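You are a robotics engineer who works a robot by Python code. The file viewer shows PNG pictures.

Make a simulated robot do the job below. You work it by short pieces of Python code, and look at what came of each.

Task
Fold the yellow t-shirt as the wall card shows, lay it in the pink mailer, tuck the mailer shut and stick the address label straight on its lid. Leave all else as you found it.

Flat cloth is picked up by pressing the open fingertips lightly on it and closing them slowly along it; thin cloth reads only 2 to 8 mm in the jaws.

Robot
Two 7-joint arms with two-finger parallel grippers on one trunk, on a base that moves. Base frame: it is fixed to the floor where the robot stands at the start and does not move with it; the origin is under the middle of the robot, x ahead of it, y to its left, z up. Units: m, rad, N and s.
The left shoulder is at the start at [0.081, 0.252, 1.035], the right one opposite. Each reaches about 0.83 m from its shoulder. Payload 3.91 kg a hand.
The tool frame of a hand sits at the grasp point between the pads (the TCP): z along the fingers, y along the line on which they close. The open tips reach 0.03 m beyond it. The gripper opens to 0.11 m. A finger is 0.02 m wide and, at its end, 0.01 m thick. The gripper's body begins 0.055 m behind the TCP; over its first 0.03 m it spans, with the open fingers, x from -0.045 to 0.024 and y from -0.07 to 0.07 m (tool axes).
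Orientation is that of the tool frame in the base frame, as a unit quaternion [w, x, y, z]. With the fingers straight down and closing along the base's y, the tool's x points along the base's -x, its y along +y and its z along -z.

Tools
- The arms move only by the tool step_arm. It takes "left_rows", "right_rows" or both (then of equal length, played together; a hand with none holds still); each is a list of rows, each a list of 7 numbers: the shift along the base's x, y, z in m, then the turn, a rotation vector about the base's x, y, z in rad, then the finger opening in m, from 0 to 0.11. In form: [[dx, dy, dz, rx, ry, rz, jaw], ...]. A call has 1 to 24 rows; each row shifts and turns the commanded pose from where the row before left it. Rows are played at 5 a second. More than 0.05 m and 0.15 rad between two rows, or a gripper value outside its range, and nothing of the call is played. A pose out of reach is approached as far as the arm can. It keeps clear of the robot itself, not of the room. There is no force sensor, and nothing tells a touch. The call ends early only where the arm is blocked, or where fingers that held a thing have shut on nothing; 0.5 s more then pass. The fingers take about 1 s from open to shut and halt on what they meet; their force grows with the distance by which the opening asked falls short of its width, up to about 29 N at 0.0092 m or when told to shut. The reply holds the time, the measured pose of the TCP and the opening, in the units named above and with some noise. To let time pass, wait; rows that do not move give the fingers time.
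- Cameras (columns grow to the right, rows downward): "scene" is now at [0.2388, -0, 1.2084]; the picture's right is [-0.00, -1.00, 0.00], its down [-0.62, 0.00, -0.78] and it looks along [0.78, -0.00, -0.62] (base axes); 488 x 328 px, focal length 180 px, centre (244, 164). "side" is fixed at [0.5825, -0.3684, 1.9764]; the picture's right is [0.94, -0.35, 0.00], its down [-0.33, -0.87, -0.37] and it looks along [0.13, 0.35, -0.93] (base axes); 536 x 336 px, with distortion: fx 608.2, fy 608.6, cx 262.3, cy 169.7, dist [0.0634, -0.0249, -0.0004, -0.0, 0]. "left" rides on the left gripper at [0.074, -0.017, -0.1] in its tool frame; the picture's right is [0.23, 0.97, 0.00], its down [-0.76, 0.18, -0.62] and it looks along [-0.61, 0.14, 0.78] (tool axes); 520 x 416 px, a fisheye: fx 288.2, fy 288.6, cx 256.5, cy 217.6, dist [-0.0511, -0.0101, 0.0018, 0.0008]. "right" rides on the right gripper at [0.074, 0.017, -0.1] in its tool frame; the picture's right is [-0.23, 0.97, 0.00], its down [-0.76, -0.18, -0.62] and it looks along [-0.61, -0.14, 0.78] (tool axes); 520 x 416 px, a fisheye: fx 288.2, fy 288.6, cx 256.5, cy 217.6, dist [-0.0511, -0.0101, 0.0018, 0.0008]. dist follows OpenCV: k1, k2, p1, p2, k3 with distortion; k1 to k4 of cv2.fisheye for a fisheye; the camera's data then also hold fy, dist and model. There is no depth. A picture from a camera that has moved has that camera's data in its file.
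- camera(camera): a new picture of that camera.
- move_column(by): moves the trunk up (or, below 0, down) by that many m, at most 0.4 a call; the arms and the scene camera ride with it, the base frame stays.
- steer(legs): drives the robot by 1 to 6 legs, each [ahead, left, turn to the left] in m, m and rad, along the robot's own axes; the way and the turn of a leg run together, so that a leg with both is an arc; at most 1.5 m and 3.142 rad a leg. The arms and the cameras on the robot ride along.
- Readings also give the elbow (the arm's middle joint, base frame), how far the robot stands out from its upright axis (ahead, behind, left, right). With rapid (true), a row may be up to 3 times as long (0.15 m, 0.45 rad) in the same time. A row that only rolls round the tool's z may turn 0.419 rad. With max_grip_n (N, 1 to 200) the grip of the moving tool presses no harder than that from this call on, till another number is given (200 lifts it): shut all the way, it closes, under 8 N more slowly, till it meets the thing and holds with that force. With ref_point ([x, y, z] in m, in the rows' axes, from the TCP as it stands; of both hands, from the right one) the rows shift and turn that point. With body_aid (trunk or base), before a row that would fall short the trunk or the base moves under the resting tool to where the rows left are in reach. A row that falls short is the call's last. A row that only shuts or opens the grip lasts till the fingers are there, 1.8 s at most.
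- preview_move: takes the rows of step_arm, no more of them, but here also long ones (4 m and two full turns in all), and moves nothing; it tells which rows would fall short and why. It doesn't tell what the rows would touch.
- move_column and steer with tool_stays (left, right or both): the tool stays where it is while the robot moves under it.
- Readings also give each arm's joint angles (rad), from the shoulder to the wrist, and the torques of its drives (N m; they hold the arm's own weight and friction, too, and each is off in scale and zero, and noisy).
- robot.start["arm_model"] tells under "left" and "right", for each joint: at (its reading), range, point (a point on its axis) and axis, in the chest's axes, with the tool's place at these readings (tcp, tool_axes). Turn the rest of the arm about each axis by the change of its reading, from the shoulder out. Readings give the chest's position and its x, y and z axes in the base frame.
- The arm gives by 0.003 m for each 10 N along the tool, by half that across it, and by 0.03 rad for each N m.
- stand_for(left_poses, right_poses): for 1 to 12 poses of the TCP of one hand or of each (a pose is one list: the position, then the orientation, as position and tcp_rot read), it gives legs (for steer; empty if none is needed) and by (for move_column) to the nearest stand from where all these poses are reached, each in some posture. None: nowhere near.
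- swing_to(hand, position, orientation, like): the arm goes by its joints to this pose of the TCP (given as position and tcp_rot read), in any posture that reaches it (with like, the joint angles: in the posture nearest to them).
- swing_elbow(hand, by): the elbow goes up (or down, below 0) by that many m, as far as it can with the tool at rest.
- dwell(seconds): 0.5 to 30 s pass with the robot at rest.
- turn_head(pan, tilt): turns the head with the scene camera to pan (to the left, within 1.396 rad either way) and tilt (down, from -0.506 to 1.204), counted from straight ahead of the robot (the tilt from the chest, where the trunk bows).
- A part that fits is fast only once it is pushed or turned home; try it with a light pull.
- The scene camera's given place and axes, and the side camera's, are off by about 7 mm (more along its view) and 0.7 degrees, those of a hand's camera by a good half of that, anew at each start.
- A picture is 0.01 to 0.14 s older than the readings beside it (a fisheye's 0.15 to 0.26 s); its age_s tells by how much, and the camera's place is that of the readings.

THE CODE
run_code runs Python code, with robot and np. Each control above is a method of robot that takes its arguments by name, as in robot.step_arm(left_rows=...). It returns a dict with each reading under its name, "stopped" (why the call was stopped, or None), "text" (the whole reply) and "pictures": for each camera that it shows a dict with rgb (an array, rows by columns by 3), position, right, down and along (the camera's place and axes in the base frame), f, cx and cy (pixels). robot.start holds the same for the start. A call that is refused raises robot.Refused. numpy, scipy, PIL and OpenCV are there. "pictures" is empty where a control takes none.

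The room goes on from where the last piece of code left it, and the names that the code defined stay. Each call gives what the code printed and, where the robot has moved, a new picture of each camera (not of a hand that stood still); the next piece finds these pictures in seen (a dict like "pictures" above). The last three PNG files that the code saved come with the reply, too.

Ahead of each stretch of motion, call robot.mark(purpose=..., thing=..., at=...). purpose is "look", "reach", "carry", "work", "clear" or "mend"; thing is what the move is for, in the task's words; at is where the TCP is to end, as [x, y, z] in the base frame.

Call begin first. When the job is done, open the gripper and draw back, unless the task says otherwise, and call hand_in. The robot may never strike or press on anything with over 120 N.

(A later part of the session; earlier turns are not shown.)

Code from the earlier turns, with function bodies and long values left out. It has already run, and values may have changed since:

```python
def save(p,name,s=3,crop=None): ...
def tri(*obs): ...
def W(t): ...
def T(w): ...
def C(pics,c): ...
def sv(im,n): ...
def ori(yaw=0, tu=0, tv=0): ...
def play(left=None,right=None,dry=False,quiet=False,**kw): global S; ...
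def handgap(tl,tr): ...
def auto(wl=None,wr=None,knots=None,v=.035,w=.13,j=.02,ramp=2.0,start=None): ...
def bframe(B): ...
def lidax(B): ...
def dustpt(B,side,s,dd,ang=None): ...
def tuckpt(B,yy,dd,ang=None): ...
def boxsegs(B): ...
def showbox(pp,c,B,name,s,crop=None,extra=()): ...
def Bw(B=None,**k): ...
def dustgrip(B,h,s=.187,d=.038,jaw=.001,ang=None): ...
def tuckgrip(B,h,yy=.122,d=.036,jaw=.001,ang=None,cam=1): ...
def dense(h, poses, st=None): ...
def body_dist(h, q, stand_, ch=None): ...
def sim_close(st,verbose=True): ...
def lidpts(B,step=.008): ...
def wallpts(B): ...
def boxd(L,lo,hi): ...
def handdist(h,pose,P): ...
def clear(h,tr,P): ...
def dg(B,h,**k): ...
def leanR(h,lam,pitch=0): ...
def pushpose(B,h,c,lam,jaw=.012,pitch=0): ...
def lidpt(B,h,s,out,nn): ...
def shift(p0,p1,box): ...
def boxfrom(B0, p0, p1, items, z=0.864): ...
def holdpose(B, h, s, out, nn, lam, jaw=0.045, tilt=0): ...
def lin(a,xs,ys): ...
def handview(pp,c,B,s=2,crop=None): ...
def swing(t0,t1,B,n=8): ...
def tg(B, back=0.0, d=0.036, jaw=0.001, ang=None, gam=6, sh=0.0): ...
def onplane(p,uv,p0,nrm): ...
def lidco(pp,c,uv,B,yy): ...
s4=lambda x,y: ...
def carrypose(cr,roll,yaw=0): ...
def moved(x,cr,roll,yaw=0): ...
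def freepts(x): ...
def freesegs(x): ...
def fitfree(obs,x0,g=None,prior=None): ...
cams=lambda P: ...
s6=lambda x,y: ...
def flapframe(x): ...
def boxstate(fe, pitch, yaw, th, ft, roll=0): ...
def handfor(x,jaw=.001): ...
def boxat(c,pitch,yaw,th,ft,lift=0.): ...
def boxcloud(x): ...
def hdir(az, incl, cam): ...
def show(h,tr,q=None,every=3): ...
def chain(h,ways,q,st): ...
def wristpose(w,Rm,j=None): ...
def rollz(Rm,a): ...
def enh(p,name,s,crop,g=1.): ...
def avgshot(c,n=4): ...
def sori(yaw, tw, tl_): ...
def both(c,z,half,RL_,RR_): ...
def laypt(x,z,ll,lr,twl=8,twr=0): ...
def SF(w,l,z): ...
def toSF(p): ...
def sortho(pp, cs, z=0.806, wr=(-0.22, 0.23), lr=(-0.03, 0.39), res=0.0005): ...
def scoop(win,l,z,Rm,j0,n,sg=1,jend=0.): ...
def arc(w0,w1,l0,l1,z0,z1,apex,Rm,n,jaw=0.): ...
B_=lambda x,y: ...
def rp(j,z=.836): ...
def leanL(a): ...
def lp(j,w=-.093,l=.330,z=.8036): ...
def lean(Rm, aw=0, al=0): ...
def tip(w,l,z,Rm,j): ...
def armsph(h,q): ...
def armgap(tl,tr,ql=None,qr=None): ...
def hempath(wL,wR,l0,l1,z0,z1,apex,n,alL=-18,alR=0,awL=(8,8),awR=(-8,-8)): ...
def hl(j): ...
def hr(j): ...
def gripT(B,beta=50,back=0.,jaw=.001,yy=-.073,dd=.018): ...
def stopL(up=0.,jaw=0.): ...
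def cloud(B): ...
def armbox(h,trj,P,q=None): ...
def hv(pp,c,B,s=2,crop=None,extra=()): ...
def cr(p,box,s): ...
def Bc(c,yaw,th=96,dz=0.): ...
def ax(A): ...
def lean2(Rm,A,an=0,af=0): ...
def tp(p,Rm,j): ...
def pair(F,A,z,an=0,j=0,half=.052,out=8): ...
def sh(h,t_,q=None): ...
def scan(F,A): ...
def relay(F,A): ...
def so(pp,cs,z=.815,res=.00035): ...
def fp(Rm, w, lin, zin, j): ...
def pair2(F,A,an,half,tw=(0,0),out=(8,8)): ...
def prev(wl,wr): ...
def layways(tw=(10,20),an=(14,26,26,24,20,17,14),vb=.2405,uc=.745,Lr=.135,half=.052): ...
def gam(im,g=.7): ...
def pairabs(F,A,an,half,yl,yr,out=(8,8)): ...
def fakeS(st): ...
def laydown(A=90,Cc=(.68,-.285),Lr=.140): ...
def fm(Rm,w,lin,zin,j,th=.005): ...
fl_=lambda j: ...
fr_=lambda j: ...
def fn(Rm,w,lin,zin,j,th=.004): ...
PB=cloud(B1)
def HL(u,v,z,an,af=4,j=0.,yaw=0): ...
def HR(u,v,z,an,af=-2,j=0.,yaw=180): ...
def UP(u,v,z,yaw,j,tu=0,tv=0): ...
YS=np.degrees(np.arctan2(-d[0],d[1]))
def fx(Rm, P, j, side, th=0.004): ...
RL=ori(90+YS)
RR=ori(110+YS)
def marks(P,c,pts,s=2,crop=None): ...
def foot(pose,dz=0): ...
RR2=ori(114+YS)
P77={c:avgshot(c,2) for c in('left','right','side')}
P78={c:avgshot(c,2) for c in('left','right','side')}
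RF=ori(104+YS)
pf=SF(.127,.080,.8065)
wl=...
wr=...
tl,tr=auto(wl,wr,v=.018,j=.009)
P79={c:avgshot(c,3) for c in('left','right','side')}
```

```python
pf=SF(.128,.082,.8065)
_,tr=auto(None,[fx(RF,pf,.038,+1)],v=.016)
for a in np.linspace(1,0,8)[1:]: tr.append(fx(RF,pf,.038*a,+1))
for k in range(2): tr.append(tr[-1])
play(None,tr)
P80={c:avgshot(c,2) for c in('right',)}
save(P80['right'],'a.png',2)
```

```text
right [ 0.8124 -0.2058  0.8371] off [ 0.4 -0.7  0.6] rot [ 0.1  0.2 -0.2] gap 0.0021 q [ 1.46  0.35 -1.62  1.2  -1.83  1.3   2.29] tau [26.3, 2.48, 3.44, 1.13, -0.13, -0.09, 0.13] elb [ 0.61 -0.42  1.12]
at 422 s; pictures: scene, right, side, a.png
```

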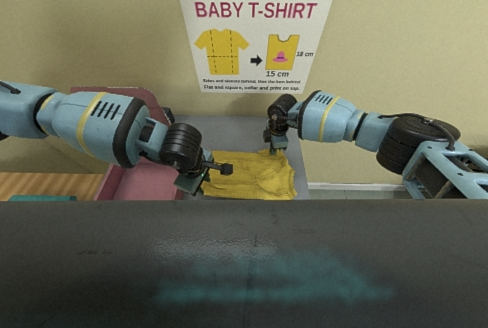

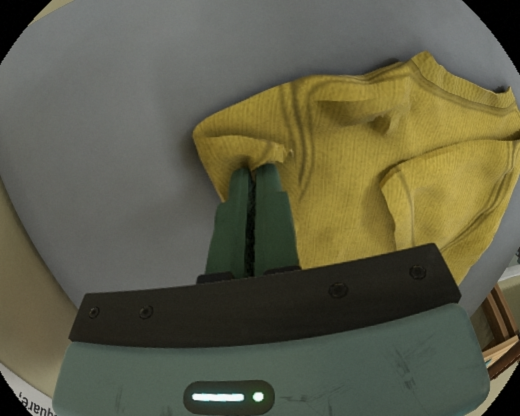

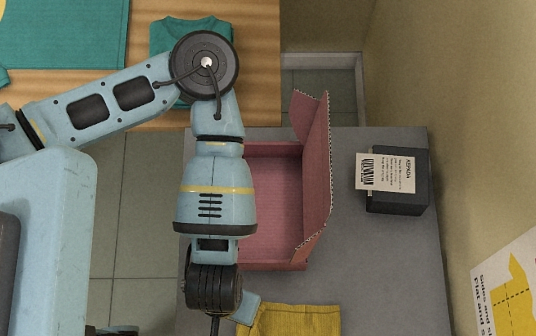

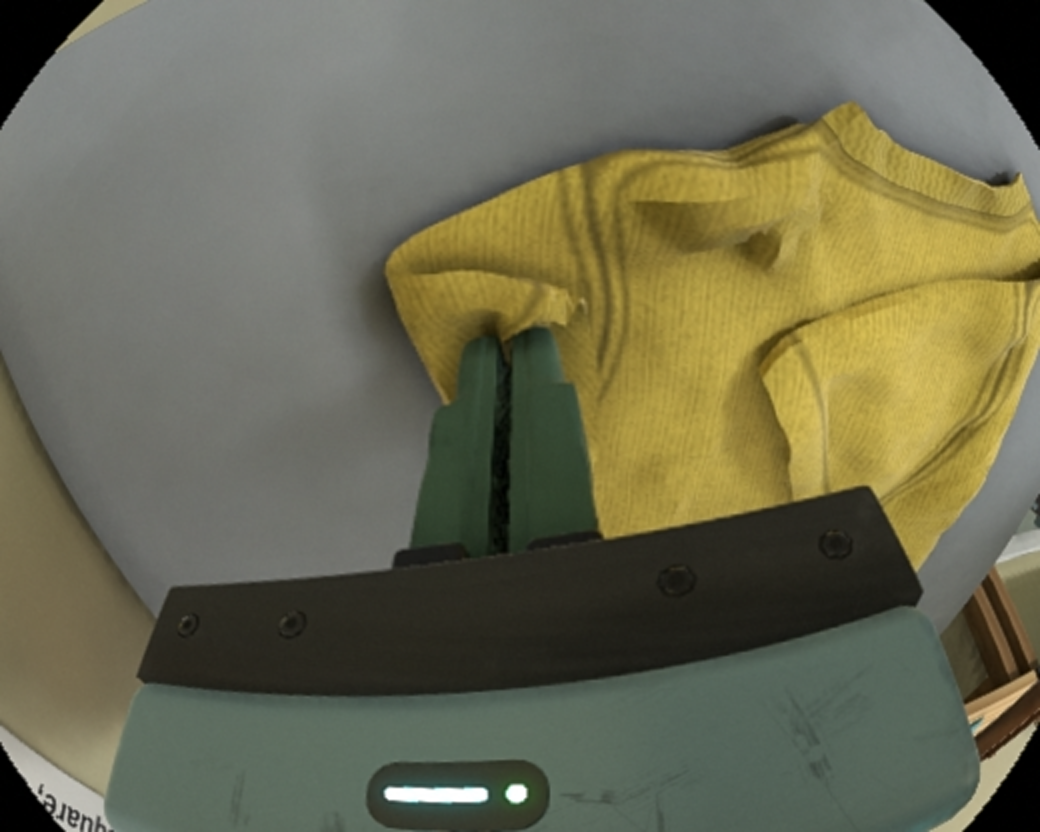

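```python
RF2=ori(99+YS)
wr=[fx(RF,SF(.122,.084,.830),0,+1),fx(RF,SF(.092,.088,.853),0,+1),fx(ori(101+YS),SF(.045,.091,.852),0,+1),fx(RF2,SF(-.008,.092,.830),0,+1)]
_,tr=auto(None,wr,v=.018)
qr=sh('right',tr)
robot.mark(purpose='work',thing='yellow t-shirt, far side fold',at=[float(x) for x in W(wr[-1][0])])
play(None,tr)
P81={c:avgshot(c,2) for c in('right','left')}
save(P81['right'],'a.png',2)
sv(sortho(P81,['right','left'],z=.808,wr=(-.12,.18),lr=(-.03,.37),res=.0005),'c.png')
```

```text
right 12 err 0.0001 mg 0.19 (row 11 j7) step 0.08 q [ 1.39  0.53 -1.6   1.82 -1.99  1.43  2.81]
right [ 0.6763 -0.1911  0.8604] off [-0.1 -0.5  0.4] rot [-0.   0.2 -0.1] gap 0.0021 q [ 1.45  0.52 -1.67  1.82 -1.96  1.38  2.83] tau [20.65, 3.3, 3.84, 1.75, 0.0, -0.08, 0.06] elb [ 0.59 -0.48  1.12]
at 424 s; pictures: scene, right, side, a.png, c.png
```

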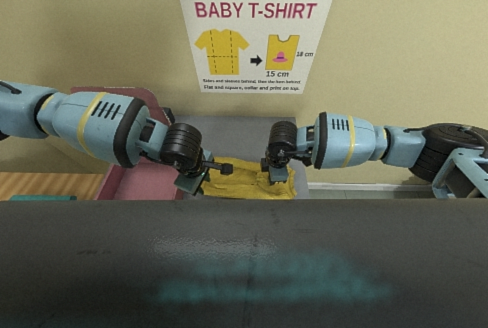

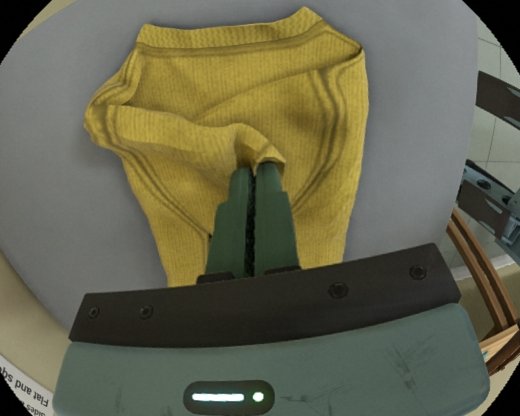

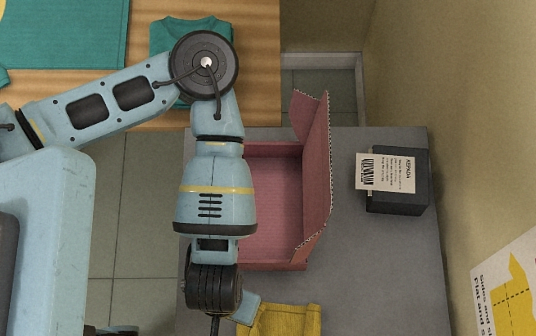

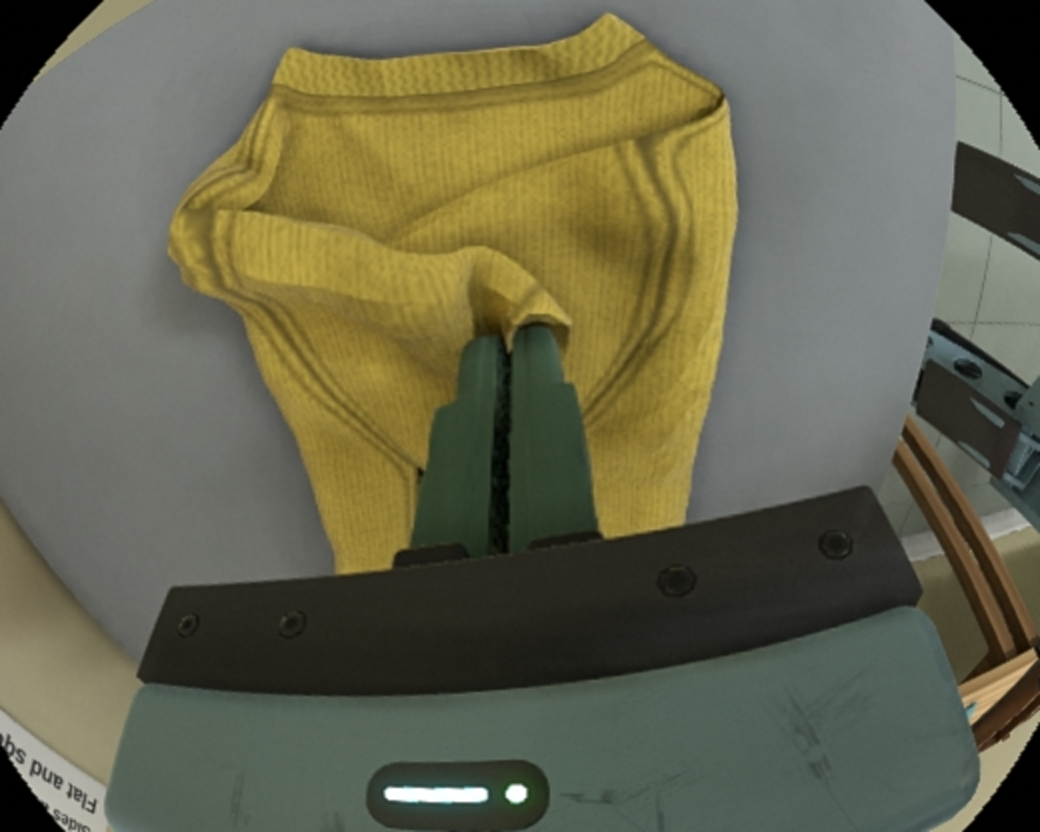

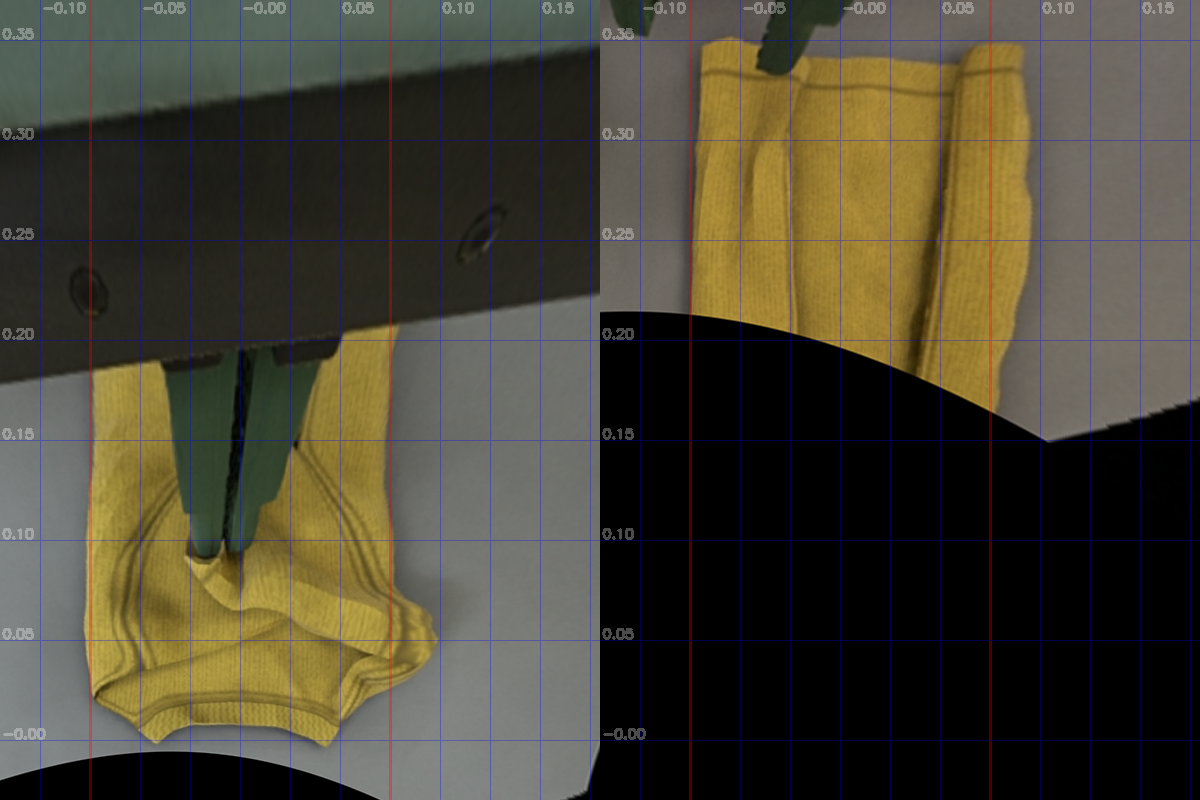

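```python
RF3=ori(96+YS)
wr=[fx(RF3,SF(-.025,.092,.823),0,+1)]
_,tr=auto(None,wr,v=.008)
qr=sh('right',tr)
play(None,tr)
P82={c:avgshot(c,2) for c in('right','left','scene')}
save(P82['right'],'a.png',2)
sv(sortho(P82,['right','left'],z=.808,wr=(-.12,.18),lr=(-.03,.37),res=.0005),'c.png')
```

```text
right 5 err 0.0000 mg 0.12 (row 3 j7) step 0.03 q [ 1.3   0.54 -1.54  1.87 -2.06  1.48  2.88]
right [ 0.6589 -0.1907  0.853 ] off [-0.4 -0.7  0. ] rot [-0.   0.2 -0.3] gap 0.0021 q [ 1.43  0.53 -1.7   1.87 -1.98  1.37  2.94] tau [19.81, 2.77, 3.62, 1.7, 0.01, -0.08, 0.07] elb [ 0.59 -0.48  1.12]
at 426 s; pictures: scene, right, side, a.png, c.png
```

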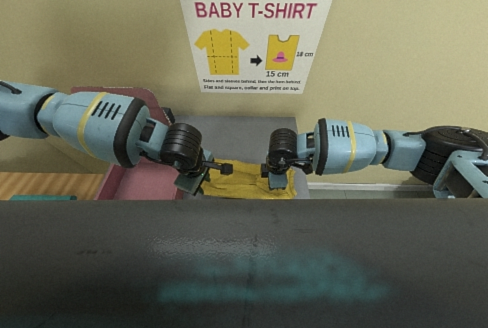

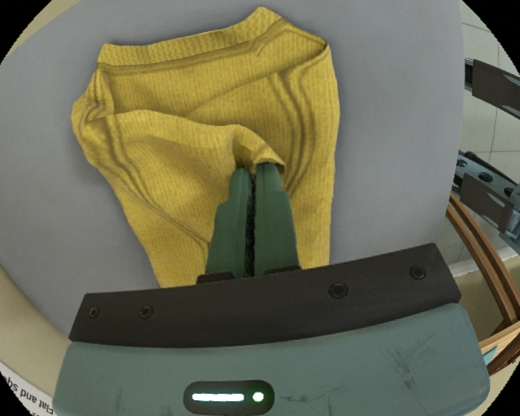

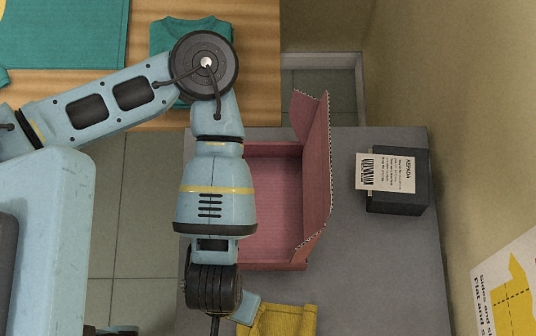

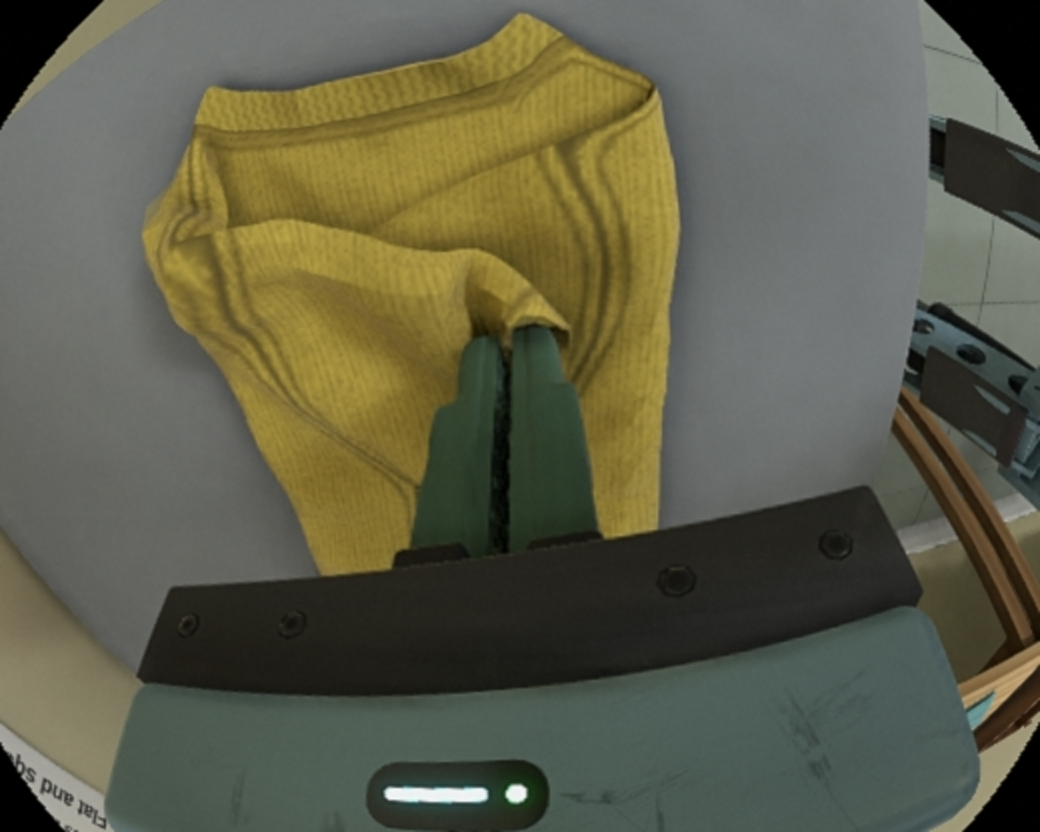

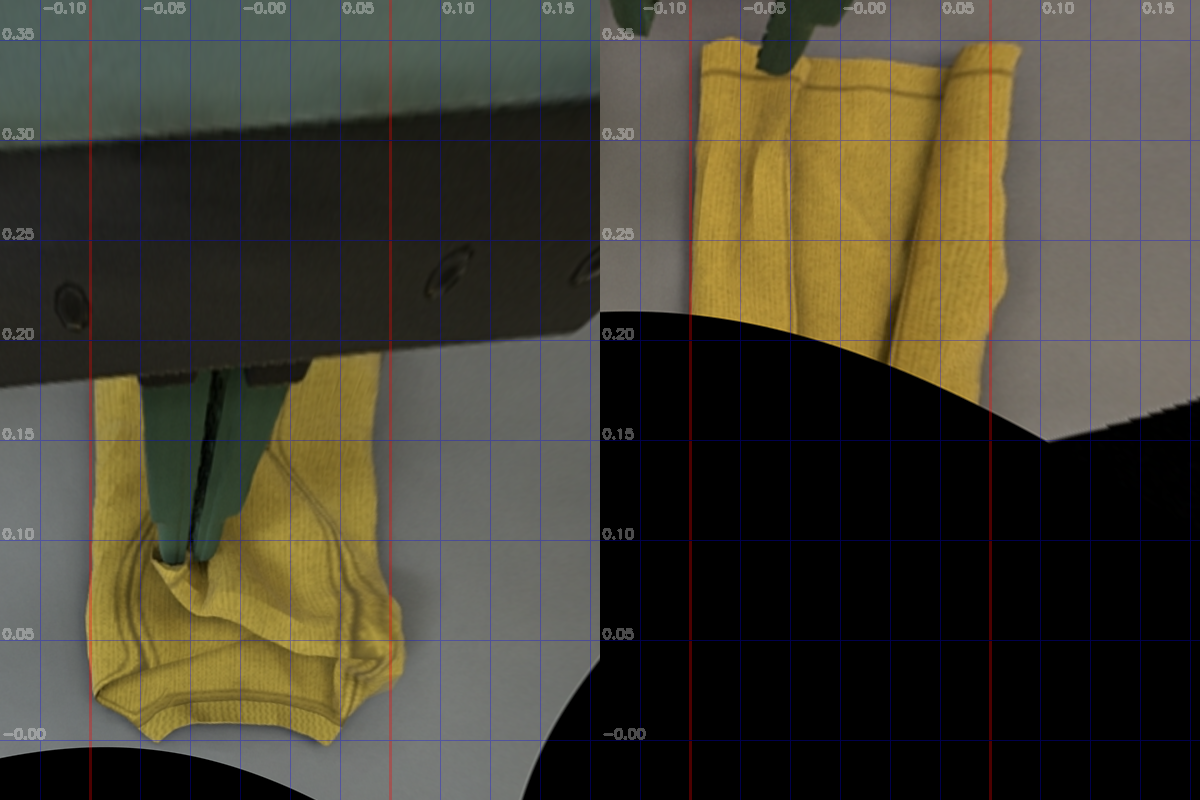

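```python
RF4=ori(100+YS)
wr=[fx(RF3,SF(-.022,.091,.819),0,+1),fx(ori(98+YS),SF(-.022,.091,.819),.022,+1),fx(ori(102+YS),SF(-.040,.087,.820),.024,+1),fx(ori(106+YS),SF(-.040,.087,.85),.03,+1),UP(.70,-.185,.945,118,.05)]
_,tr=auto(None,wr,v=.018,j=.009)
qr=sh('right',tr)
robot.mark(purpose='clear',thing='yellow t-shirt, far sleeve',at=[float(x) for x in W(wr[-1][0])])
play(None,tr)
P83={c:avgshot(c,3) for c in('right','left','scene','side')}
save(P83['right'],'a.png',2); save(P83['left'],'b.png',2)
sv(sortho(P83,['right','left'],z=.810,wr=(-.12,.14),lr=(-.03,.37),res=.0005),'c.png')
```

```text
right 13 err 0.0001 mg 0.09 (row 0 j7) step 0.07 q [ 1.47  0.51 -1.44  1.84 -1.87  1.61  2.42]
right [ 0.6998 -0.1853  0.9461] off [-0.2 -0.3  1.1] rot [ 0.   0.1 -0.1] gap 0.0491 q [ 1.62  0.52 -1.62  1.84 -1.77  1.47  2.45] tau [22.72, 3.04, 4.27, 0.6, 0.01, 0.04, 0.05] elb [ 0.61 -0.48  1.17]
at 429 s; pictures: scene, right, side, a.png, b.png, c.png
```

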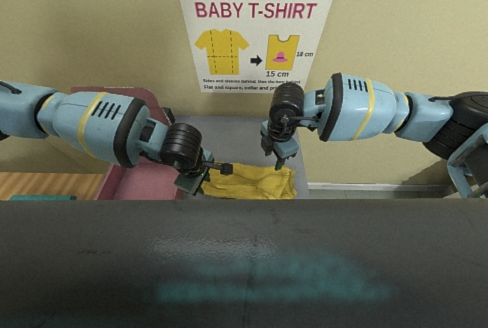

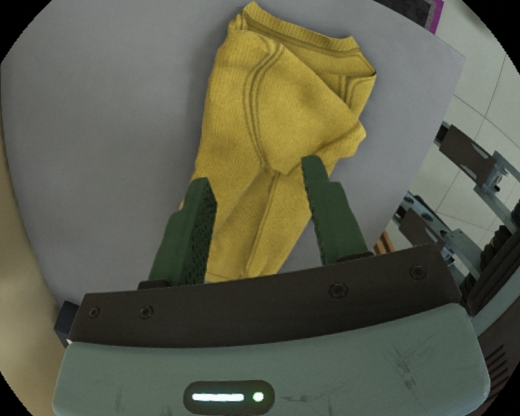

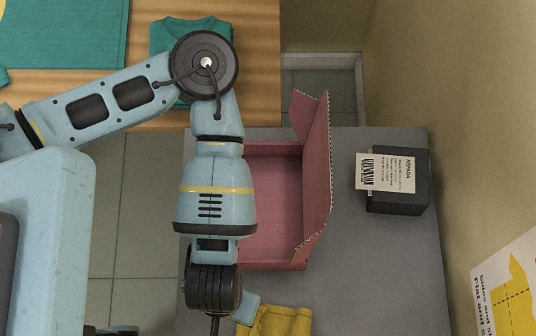

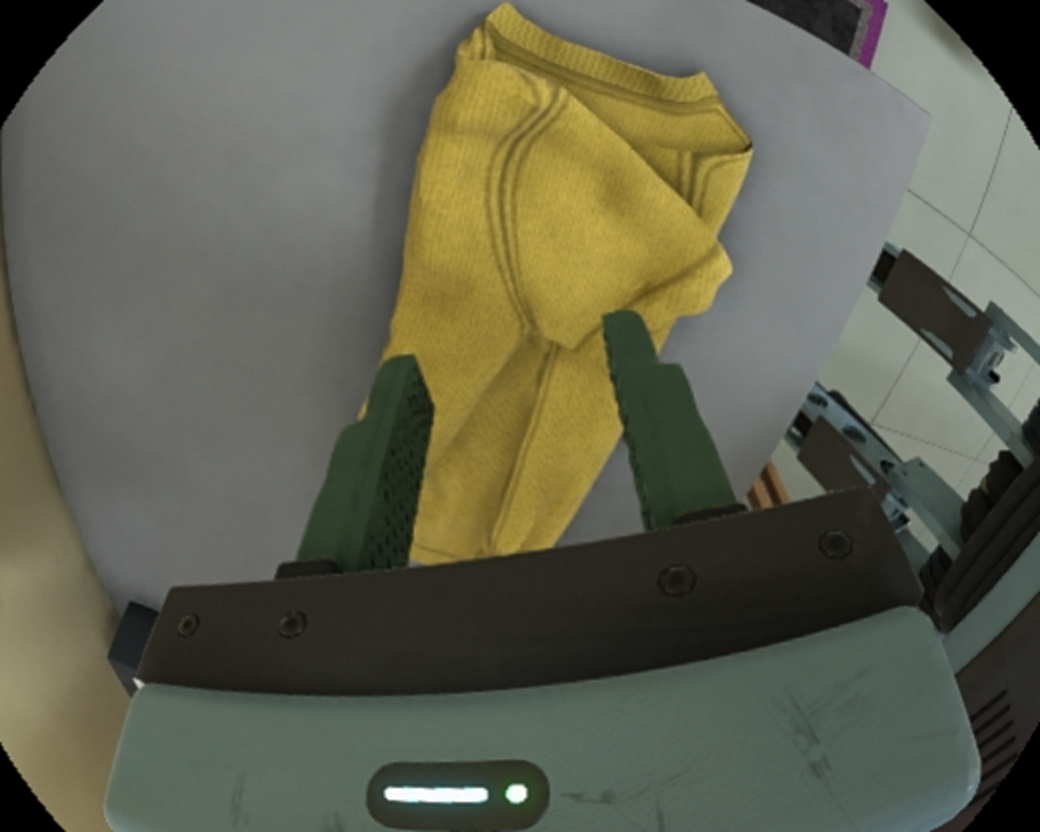

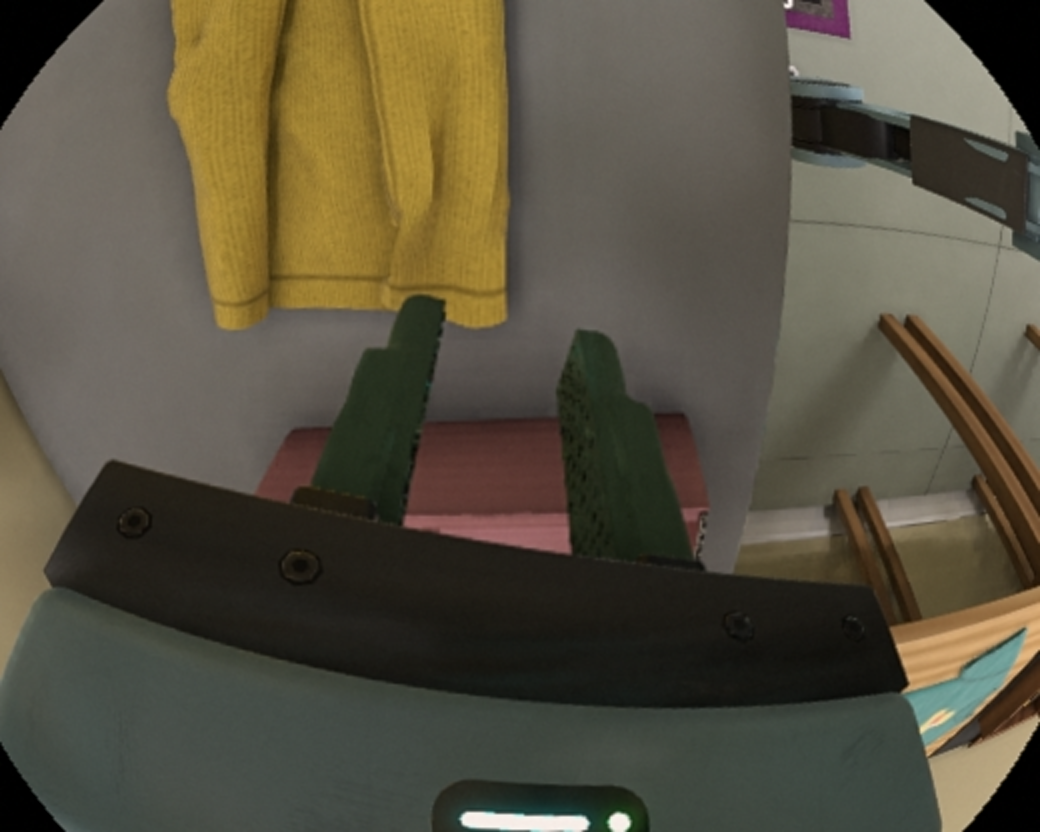

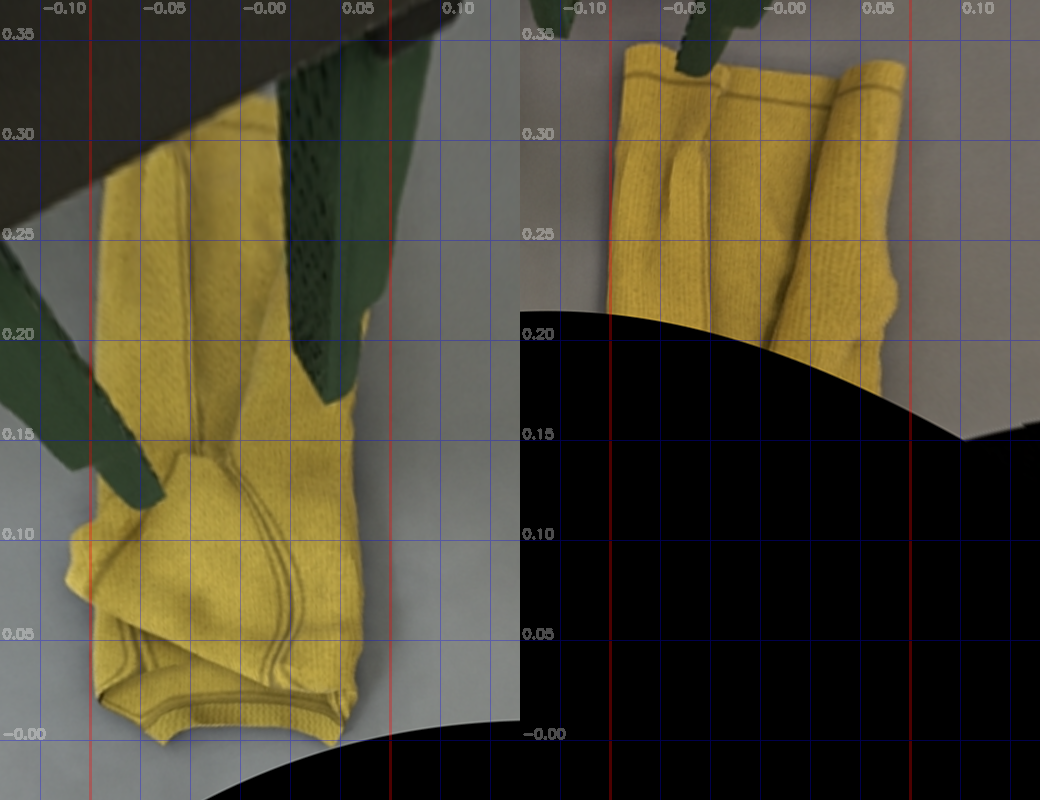

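```python
RG=ori(108+YS)
wr=[fx(RG,SF(-.066,.090,.856),.036,+1)]
_,tr=auto(None,wr,v=.025)
qr=sh('right',tr)
robot.mark(purpose='mend',thing='yellow t-shirt, far sleeve',at=[float(x) for x in W(wr[-1][0])])
play(None,tr)
P84={c:avgshot(c,4) for c in('right','scene')}
sv(cr(P84['right'],(140,40,340,240),5),'a.png'); sv(cr(P83['right'],(220,20,400,200),5),'b.png')
sv(sortho(P84,['right','scene'],z=.815,wr=(-.12,.1),lr=(-.03,.2),res=.00035),'c.png')
```

```text
right 7 err 0.0001 mg 0.13 (row 6 j7) step 0.08 q [ 1.4   0.59 -1.64  2.11 -2.02  1.5   2.87]
right [ 0.6025 -0.1964  0.8868] off [-0.5 -0.8  0.8] rot [0.3 0.3 0.1] gap 0.0372 q [ 1.48  0.59 -1.72  2.12 -1.99  1.44  2.9 ] tau [19.09, 3.41, 3.77, 2.19, -0.01, -0.01, 0.09] elb [ 0.59 -0.5   1.13]
at 431 s; pictures: scene, right, side, a.png, b.png, c.png
```

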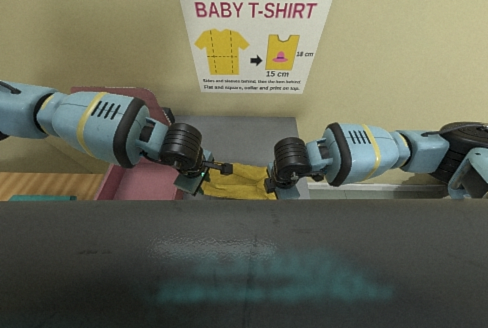

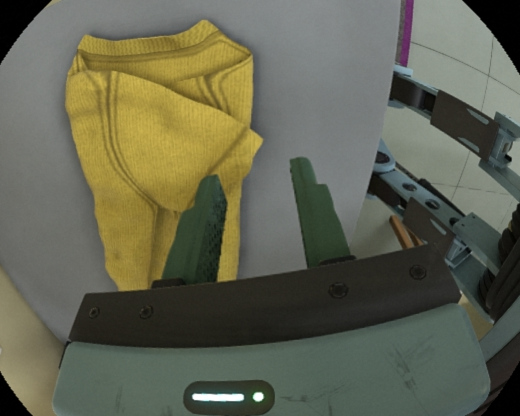

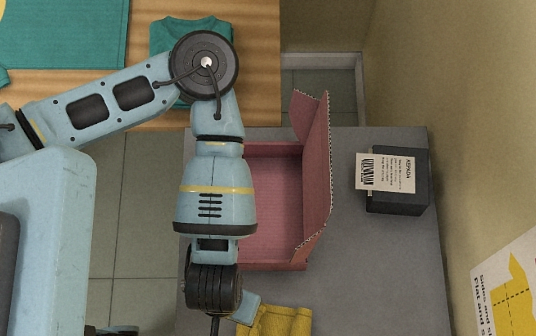

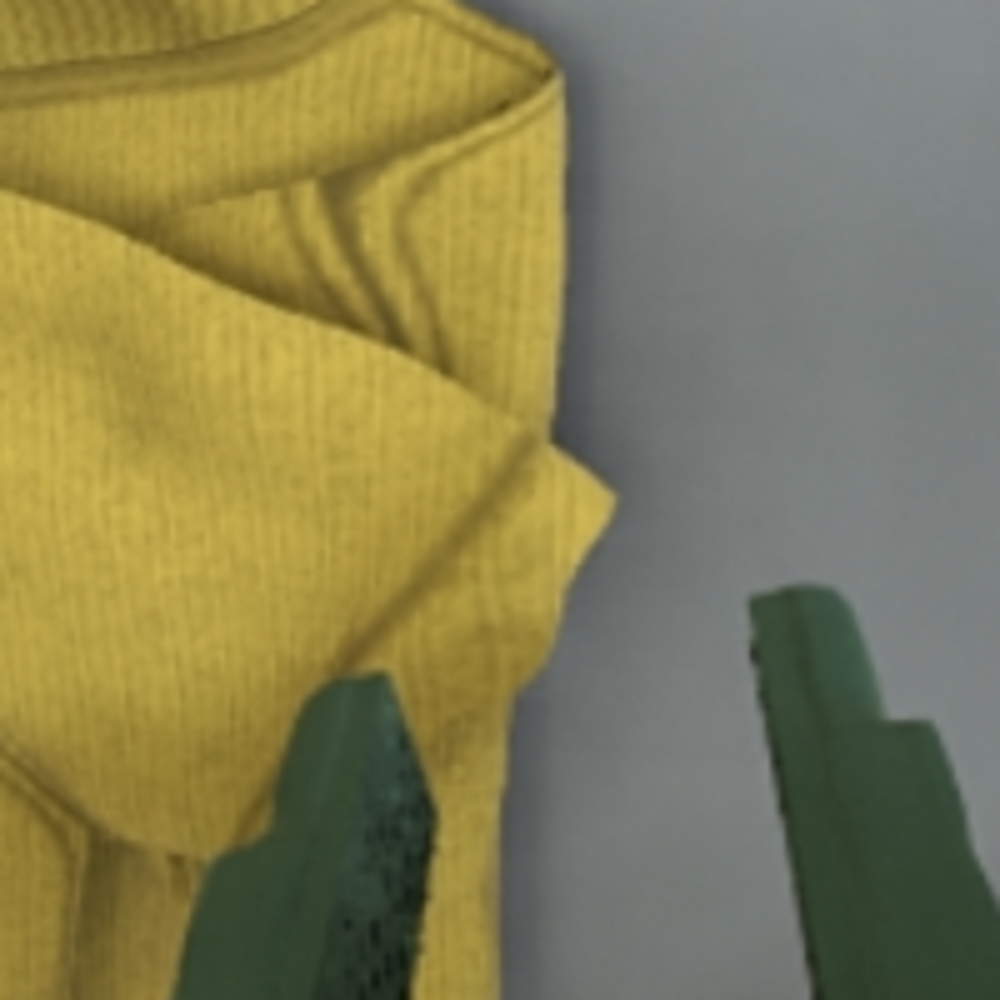

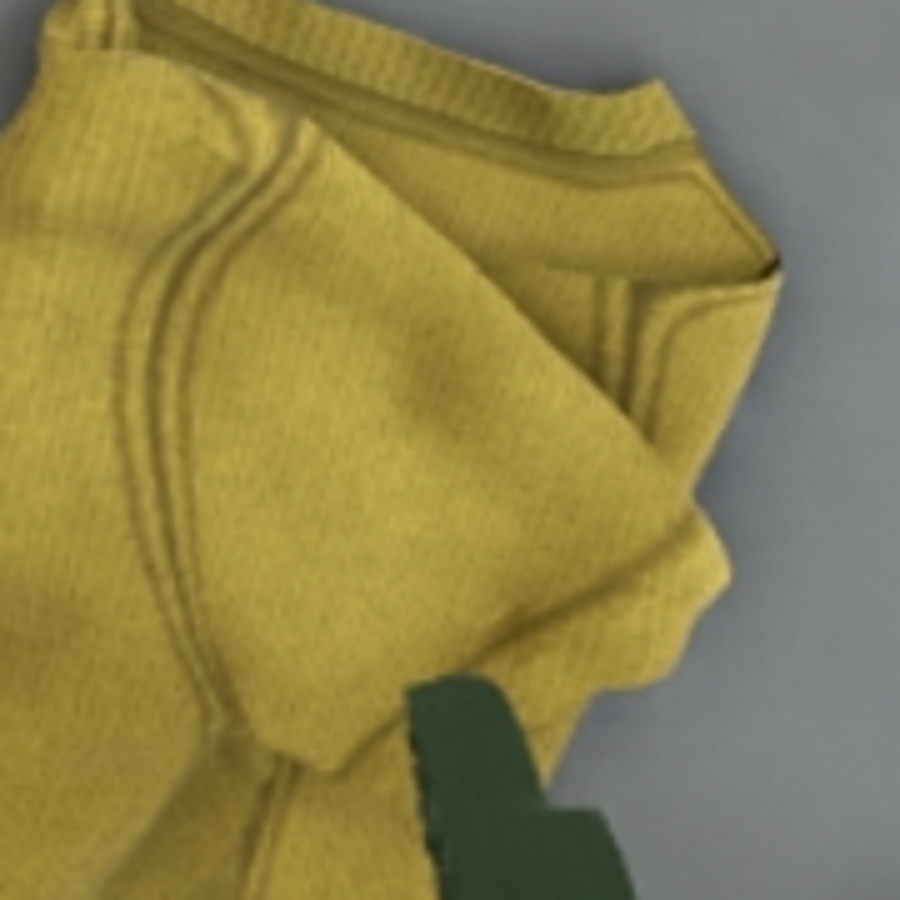

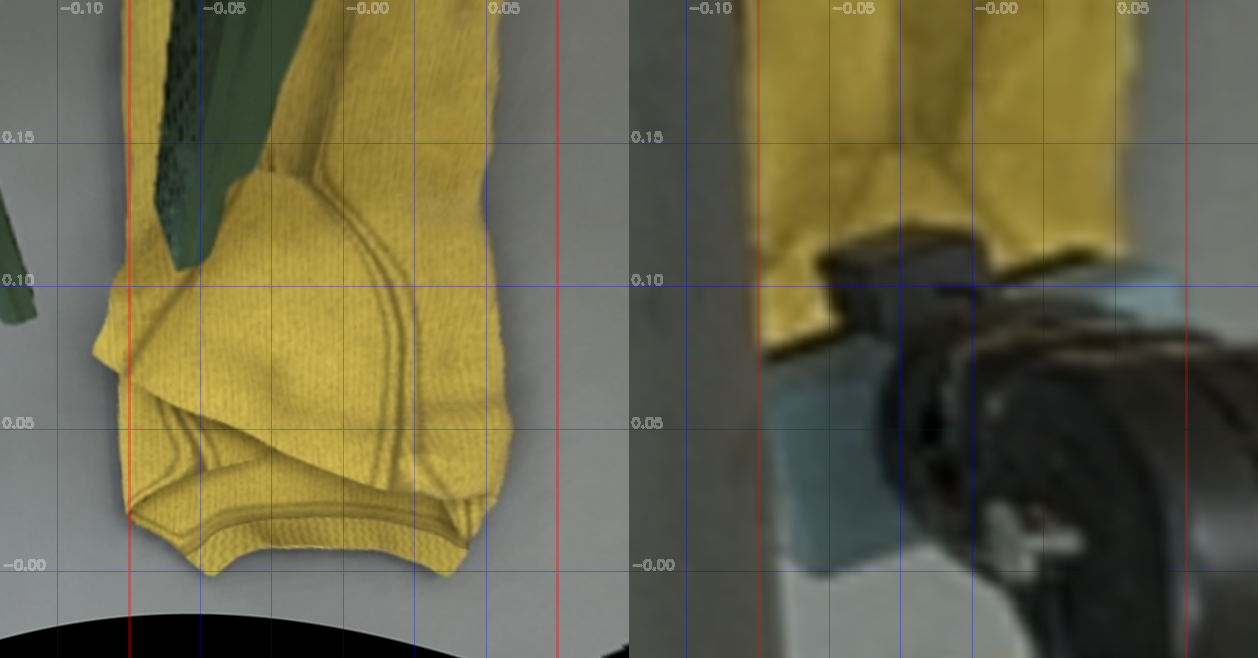

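```python
pa=C(P84,'right'); pb=C(P83,'right')
A_=lambda x,y:(140+x/5-.4,40+y/5-.4); B_=lambda x,y:(220+x/5-.4,20+y/5-.4)
for nm,a,b in [('tip',(619,496),(731,578)),('stitch top',(536,432),(694,508)),('bump',(548,662),(672,675)),('near shoulder',(560,72),(781,268)),('near seam top',(318,180),(633,281)),('sleeve low',(208,860),(325,772)),('armpit',(82,822),(275,752)),('neck',None,None)]:
    if a is None: continue
    X,e=tri((pa,A_(*a)),(pb,B_(*b))); X=T(X); print(nm,toSF(X),X[2].round(4),e)
for nm,a,b in [('neckN',(209,19.5),(352,35.5)),('neckF',(83,35),(252,2)),('far seam top',(113,71),(279,43))]:
    X,e=tri((pa,a),(pb,b)); X=T(X); print(nm,toSF(X),X[2].round(4),e)
```

```text
tip [-0.0887  0.0796] 0.8077 [array([0.1, 0.6]), array([ 0. , -0.4])]
stitch top [-0.0765  0.0706] 0.8067 [array([-0.2, -0.7]), array([0. , 0.5])]
bump [-0.0806  0.0991] 0.8198 [array([-0.1, -0.3]), array([0. , 0.2])]
near shoulder [-0.0756  0.021 ] 0.8015 [array([-0.1, -1. ]), array([-0.1,  0.7])]
near seam top [-0.047   0.0353] 0.8117 [array([-0.3, -1.5]), array([-0.1,  1.1])]
sleeve low [-0.029   0.1438] 0.8104 [array([-0.2, -0.6]), array([0.1, 0.5])]
armpit [-0.0139  0.132 ] 0.8238 [array([1.1, 4. ]), array([-0.2, -3.5])]
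neckN [-0.0452 -0.0032] 0.7906 [array([-0.2, -1.8]), array([-0.3,  1.3])]
neckF [ 0.0465 -0.0022] 0.8025 [array([-0.1, -0.4]), array([-0.1,  0.4])]
far seam top [0.0151 0.0284] 0.8128 [array([-0.3, -1.5]), array([-0.1,  1.3])]
at 431 s; pictures: none, as the robot has not moved
```

```python
RG=ori(110+YS)
pg=SF(-.064,.089,.8100)
_,tr=auto(None,[fx(RG,pg,.036,+1)],v=.016)
for a in np.linspace(1,0,8)[1:]: tr.append(fx(RG,pg,.036*a,+1))
for k in range(2): tr.append(tr[-1])
r=play(None,tr)
if r['right_finger_gap']>.0012:
    _,tr=auto(None,[fx(RG,SF(-.058,.089,.826),0,+1),fx(RG,SF(-.040,.088,.846),0,+1)],v=.012); play(None,tr)
P85={c:avgshot(c,2) for c in('right',)}
save(P85['right'],'a.png',2)
```

```text
right [ 0.6201 -0.1926  0.8408] off [-0.3 -0.3  0.8] rot [-0.   0.5 -0.2] gap 0.0 q [ 1.42  0.55 -1.76  1.97 -2.04  1.35  2.8 ] tau [18.88, 2.96, 3.5, 2.14, -0.1, -0.08, 0.06] elb [ 0.59 -0.49  1.11]
at 436 s; pictures: scene, right, side, a.png
```

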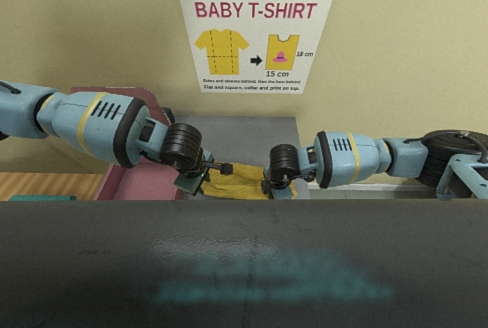

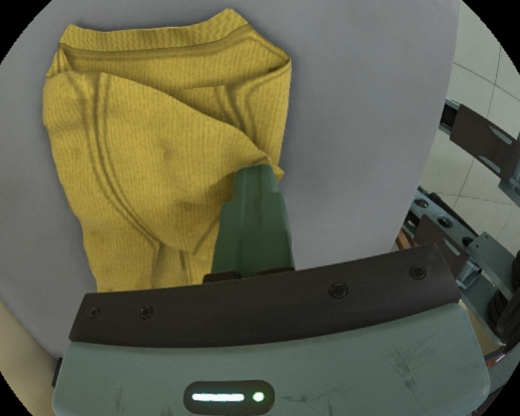

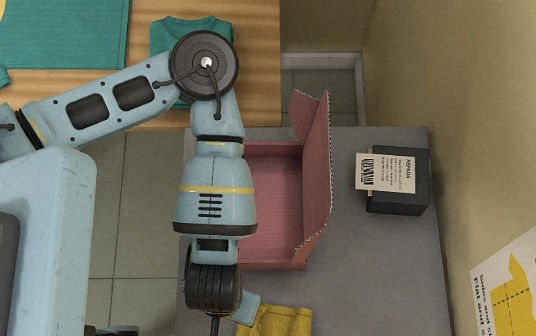

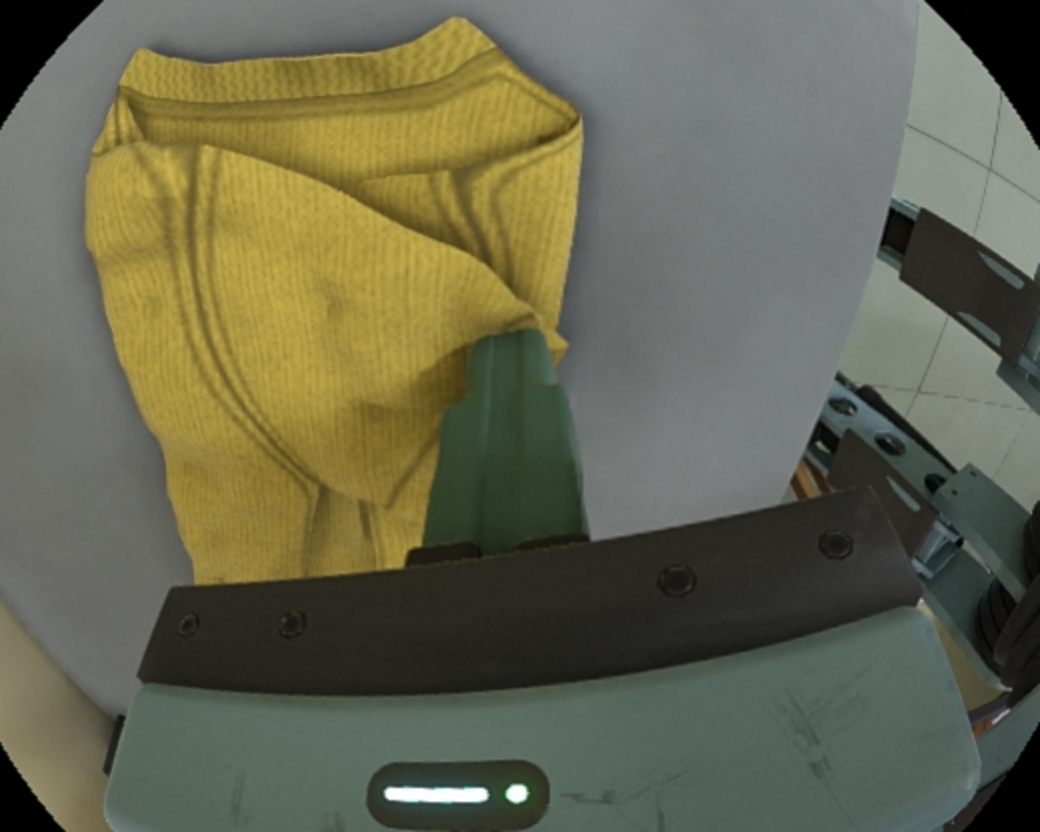

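```python
pg=SF(-.062,.087,.8065)
_,tr=auto(None,[fx(RG,SF(-.064,.089,.826),.0,+1),fx(RG,pg+[0,0,.024],.038,+1),fx(RG,pg+[0,0,.016],.038,+1)],v=.014,j=.014)
play(None,tr)
P86={c:avgshot(c,2) for c in('right',)}
sv(marks(P86,'right',foot(fx(RG,pg+[0,0,.002],.038,+1))),'a.png')
```

```text
right [ 0.6061 -0.2001  0.8531] off [-0.  -0.5  0.6] rot [ 0.   0.1 -0.4] gap 0.0377 q [ 1.42  0.59 -1.76  2.05 -2.05  1.38  2.84] tau [18.48, 2.75, 3.38, 2.51, -0.16, -0.07, 0.07] elb [ 0.58 -0.5   1.11]
at 438 s; pictures: scene, right, side, a.png
```

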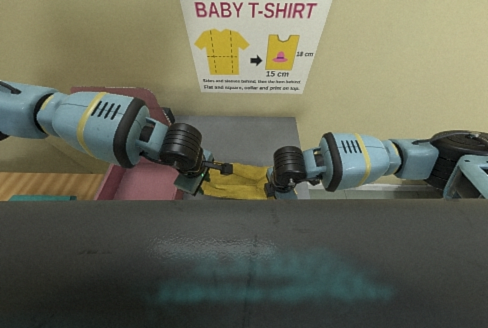

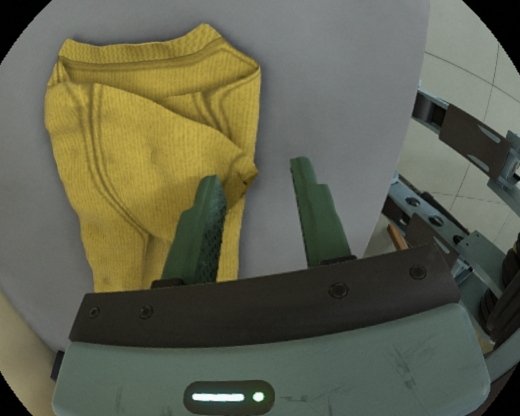

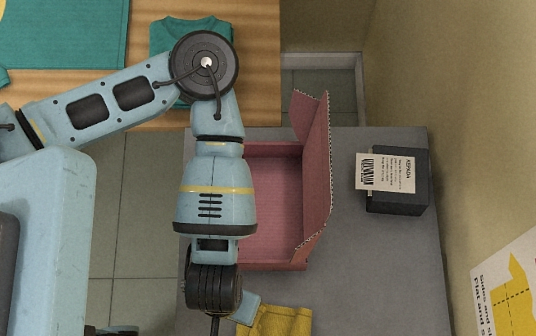

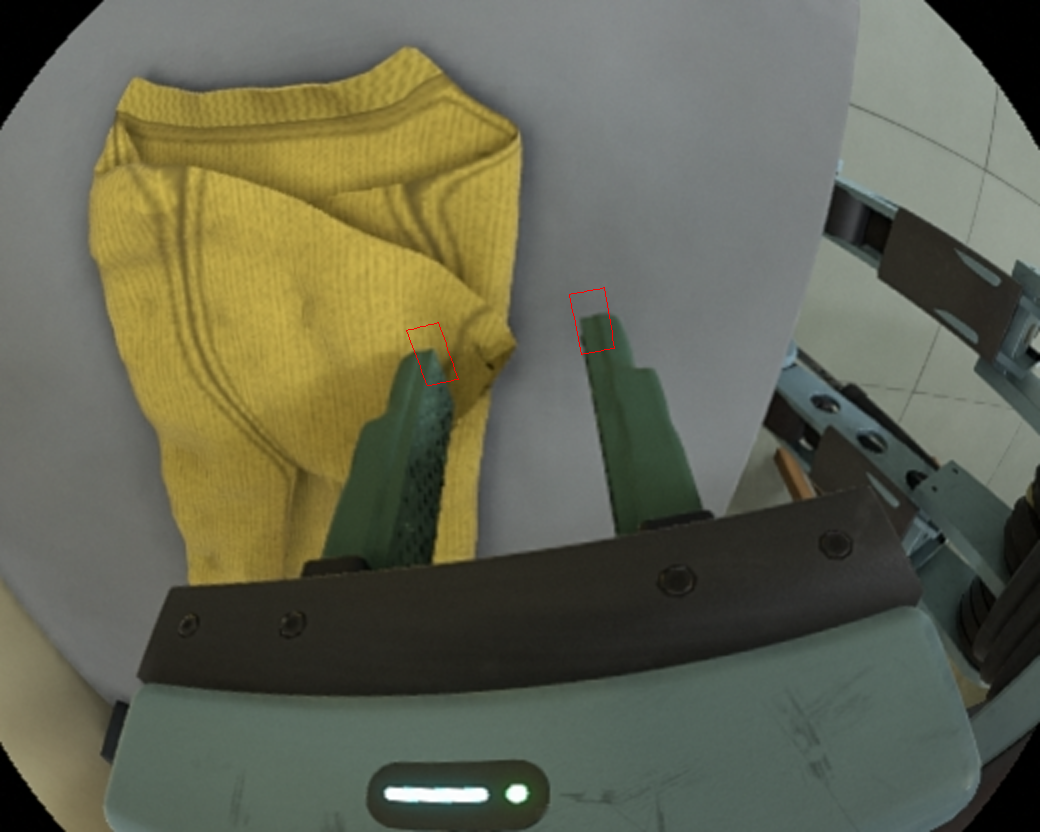

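```python
pg=SF(-.051,.088,.8068)
_,tr=auto(None,[tp(pg+[0,0,.014],RG,.032),tp(pg,RG,.032)],v=.010)
for a in np.linspace(1,0,9)[1:]: tr.append(tp(pg,RG,.032*a))
for k in range(2): tr.append(tr[-1])
r=play(None,tr)
if r['right_finger_gap']>.0012:
    _,tr=auto(None,[tp(SF(-.047,.088,.822),RG,0),tp(SF(-.030,.088,.842),RG,0)],v=.012); play(None,tr)
P87={c:avgshot(c,2) for c in('right',)}
save(P87['right'],'a.png',2)
```

```text
right [ 0.6349 -0.194   0.8375] off [-0.3 -1.   0.7] rot [-0.   0.3 -0.5] gap 0.002 q [ 1.43  0.55 -1.76  1.92 -2.03  1.34  2.76] tau [19.39, 2.86, 3.54, 2.24, -0.07, -0.04, 0.07] elb [ 0.59 -0.49  1.11]
right [ 0.6565 -0.1941  0.8727] off [ 0.3 -0.4  0.7] rot [-0.   0.3 -0.5] gap 0.002 q [ 1.48  0.55 -1.7   1.92 -1.94  1.39  2.72] tau [20.95, 3.03, 3.85, 1.89, -0.12, -0.07, 0.09] elb [ 0.6  -0.49  1.13]
at 454 s; pictures: scene, right, side, a.png
```

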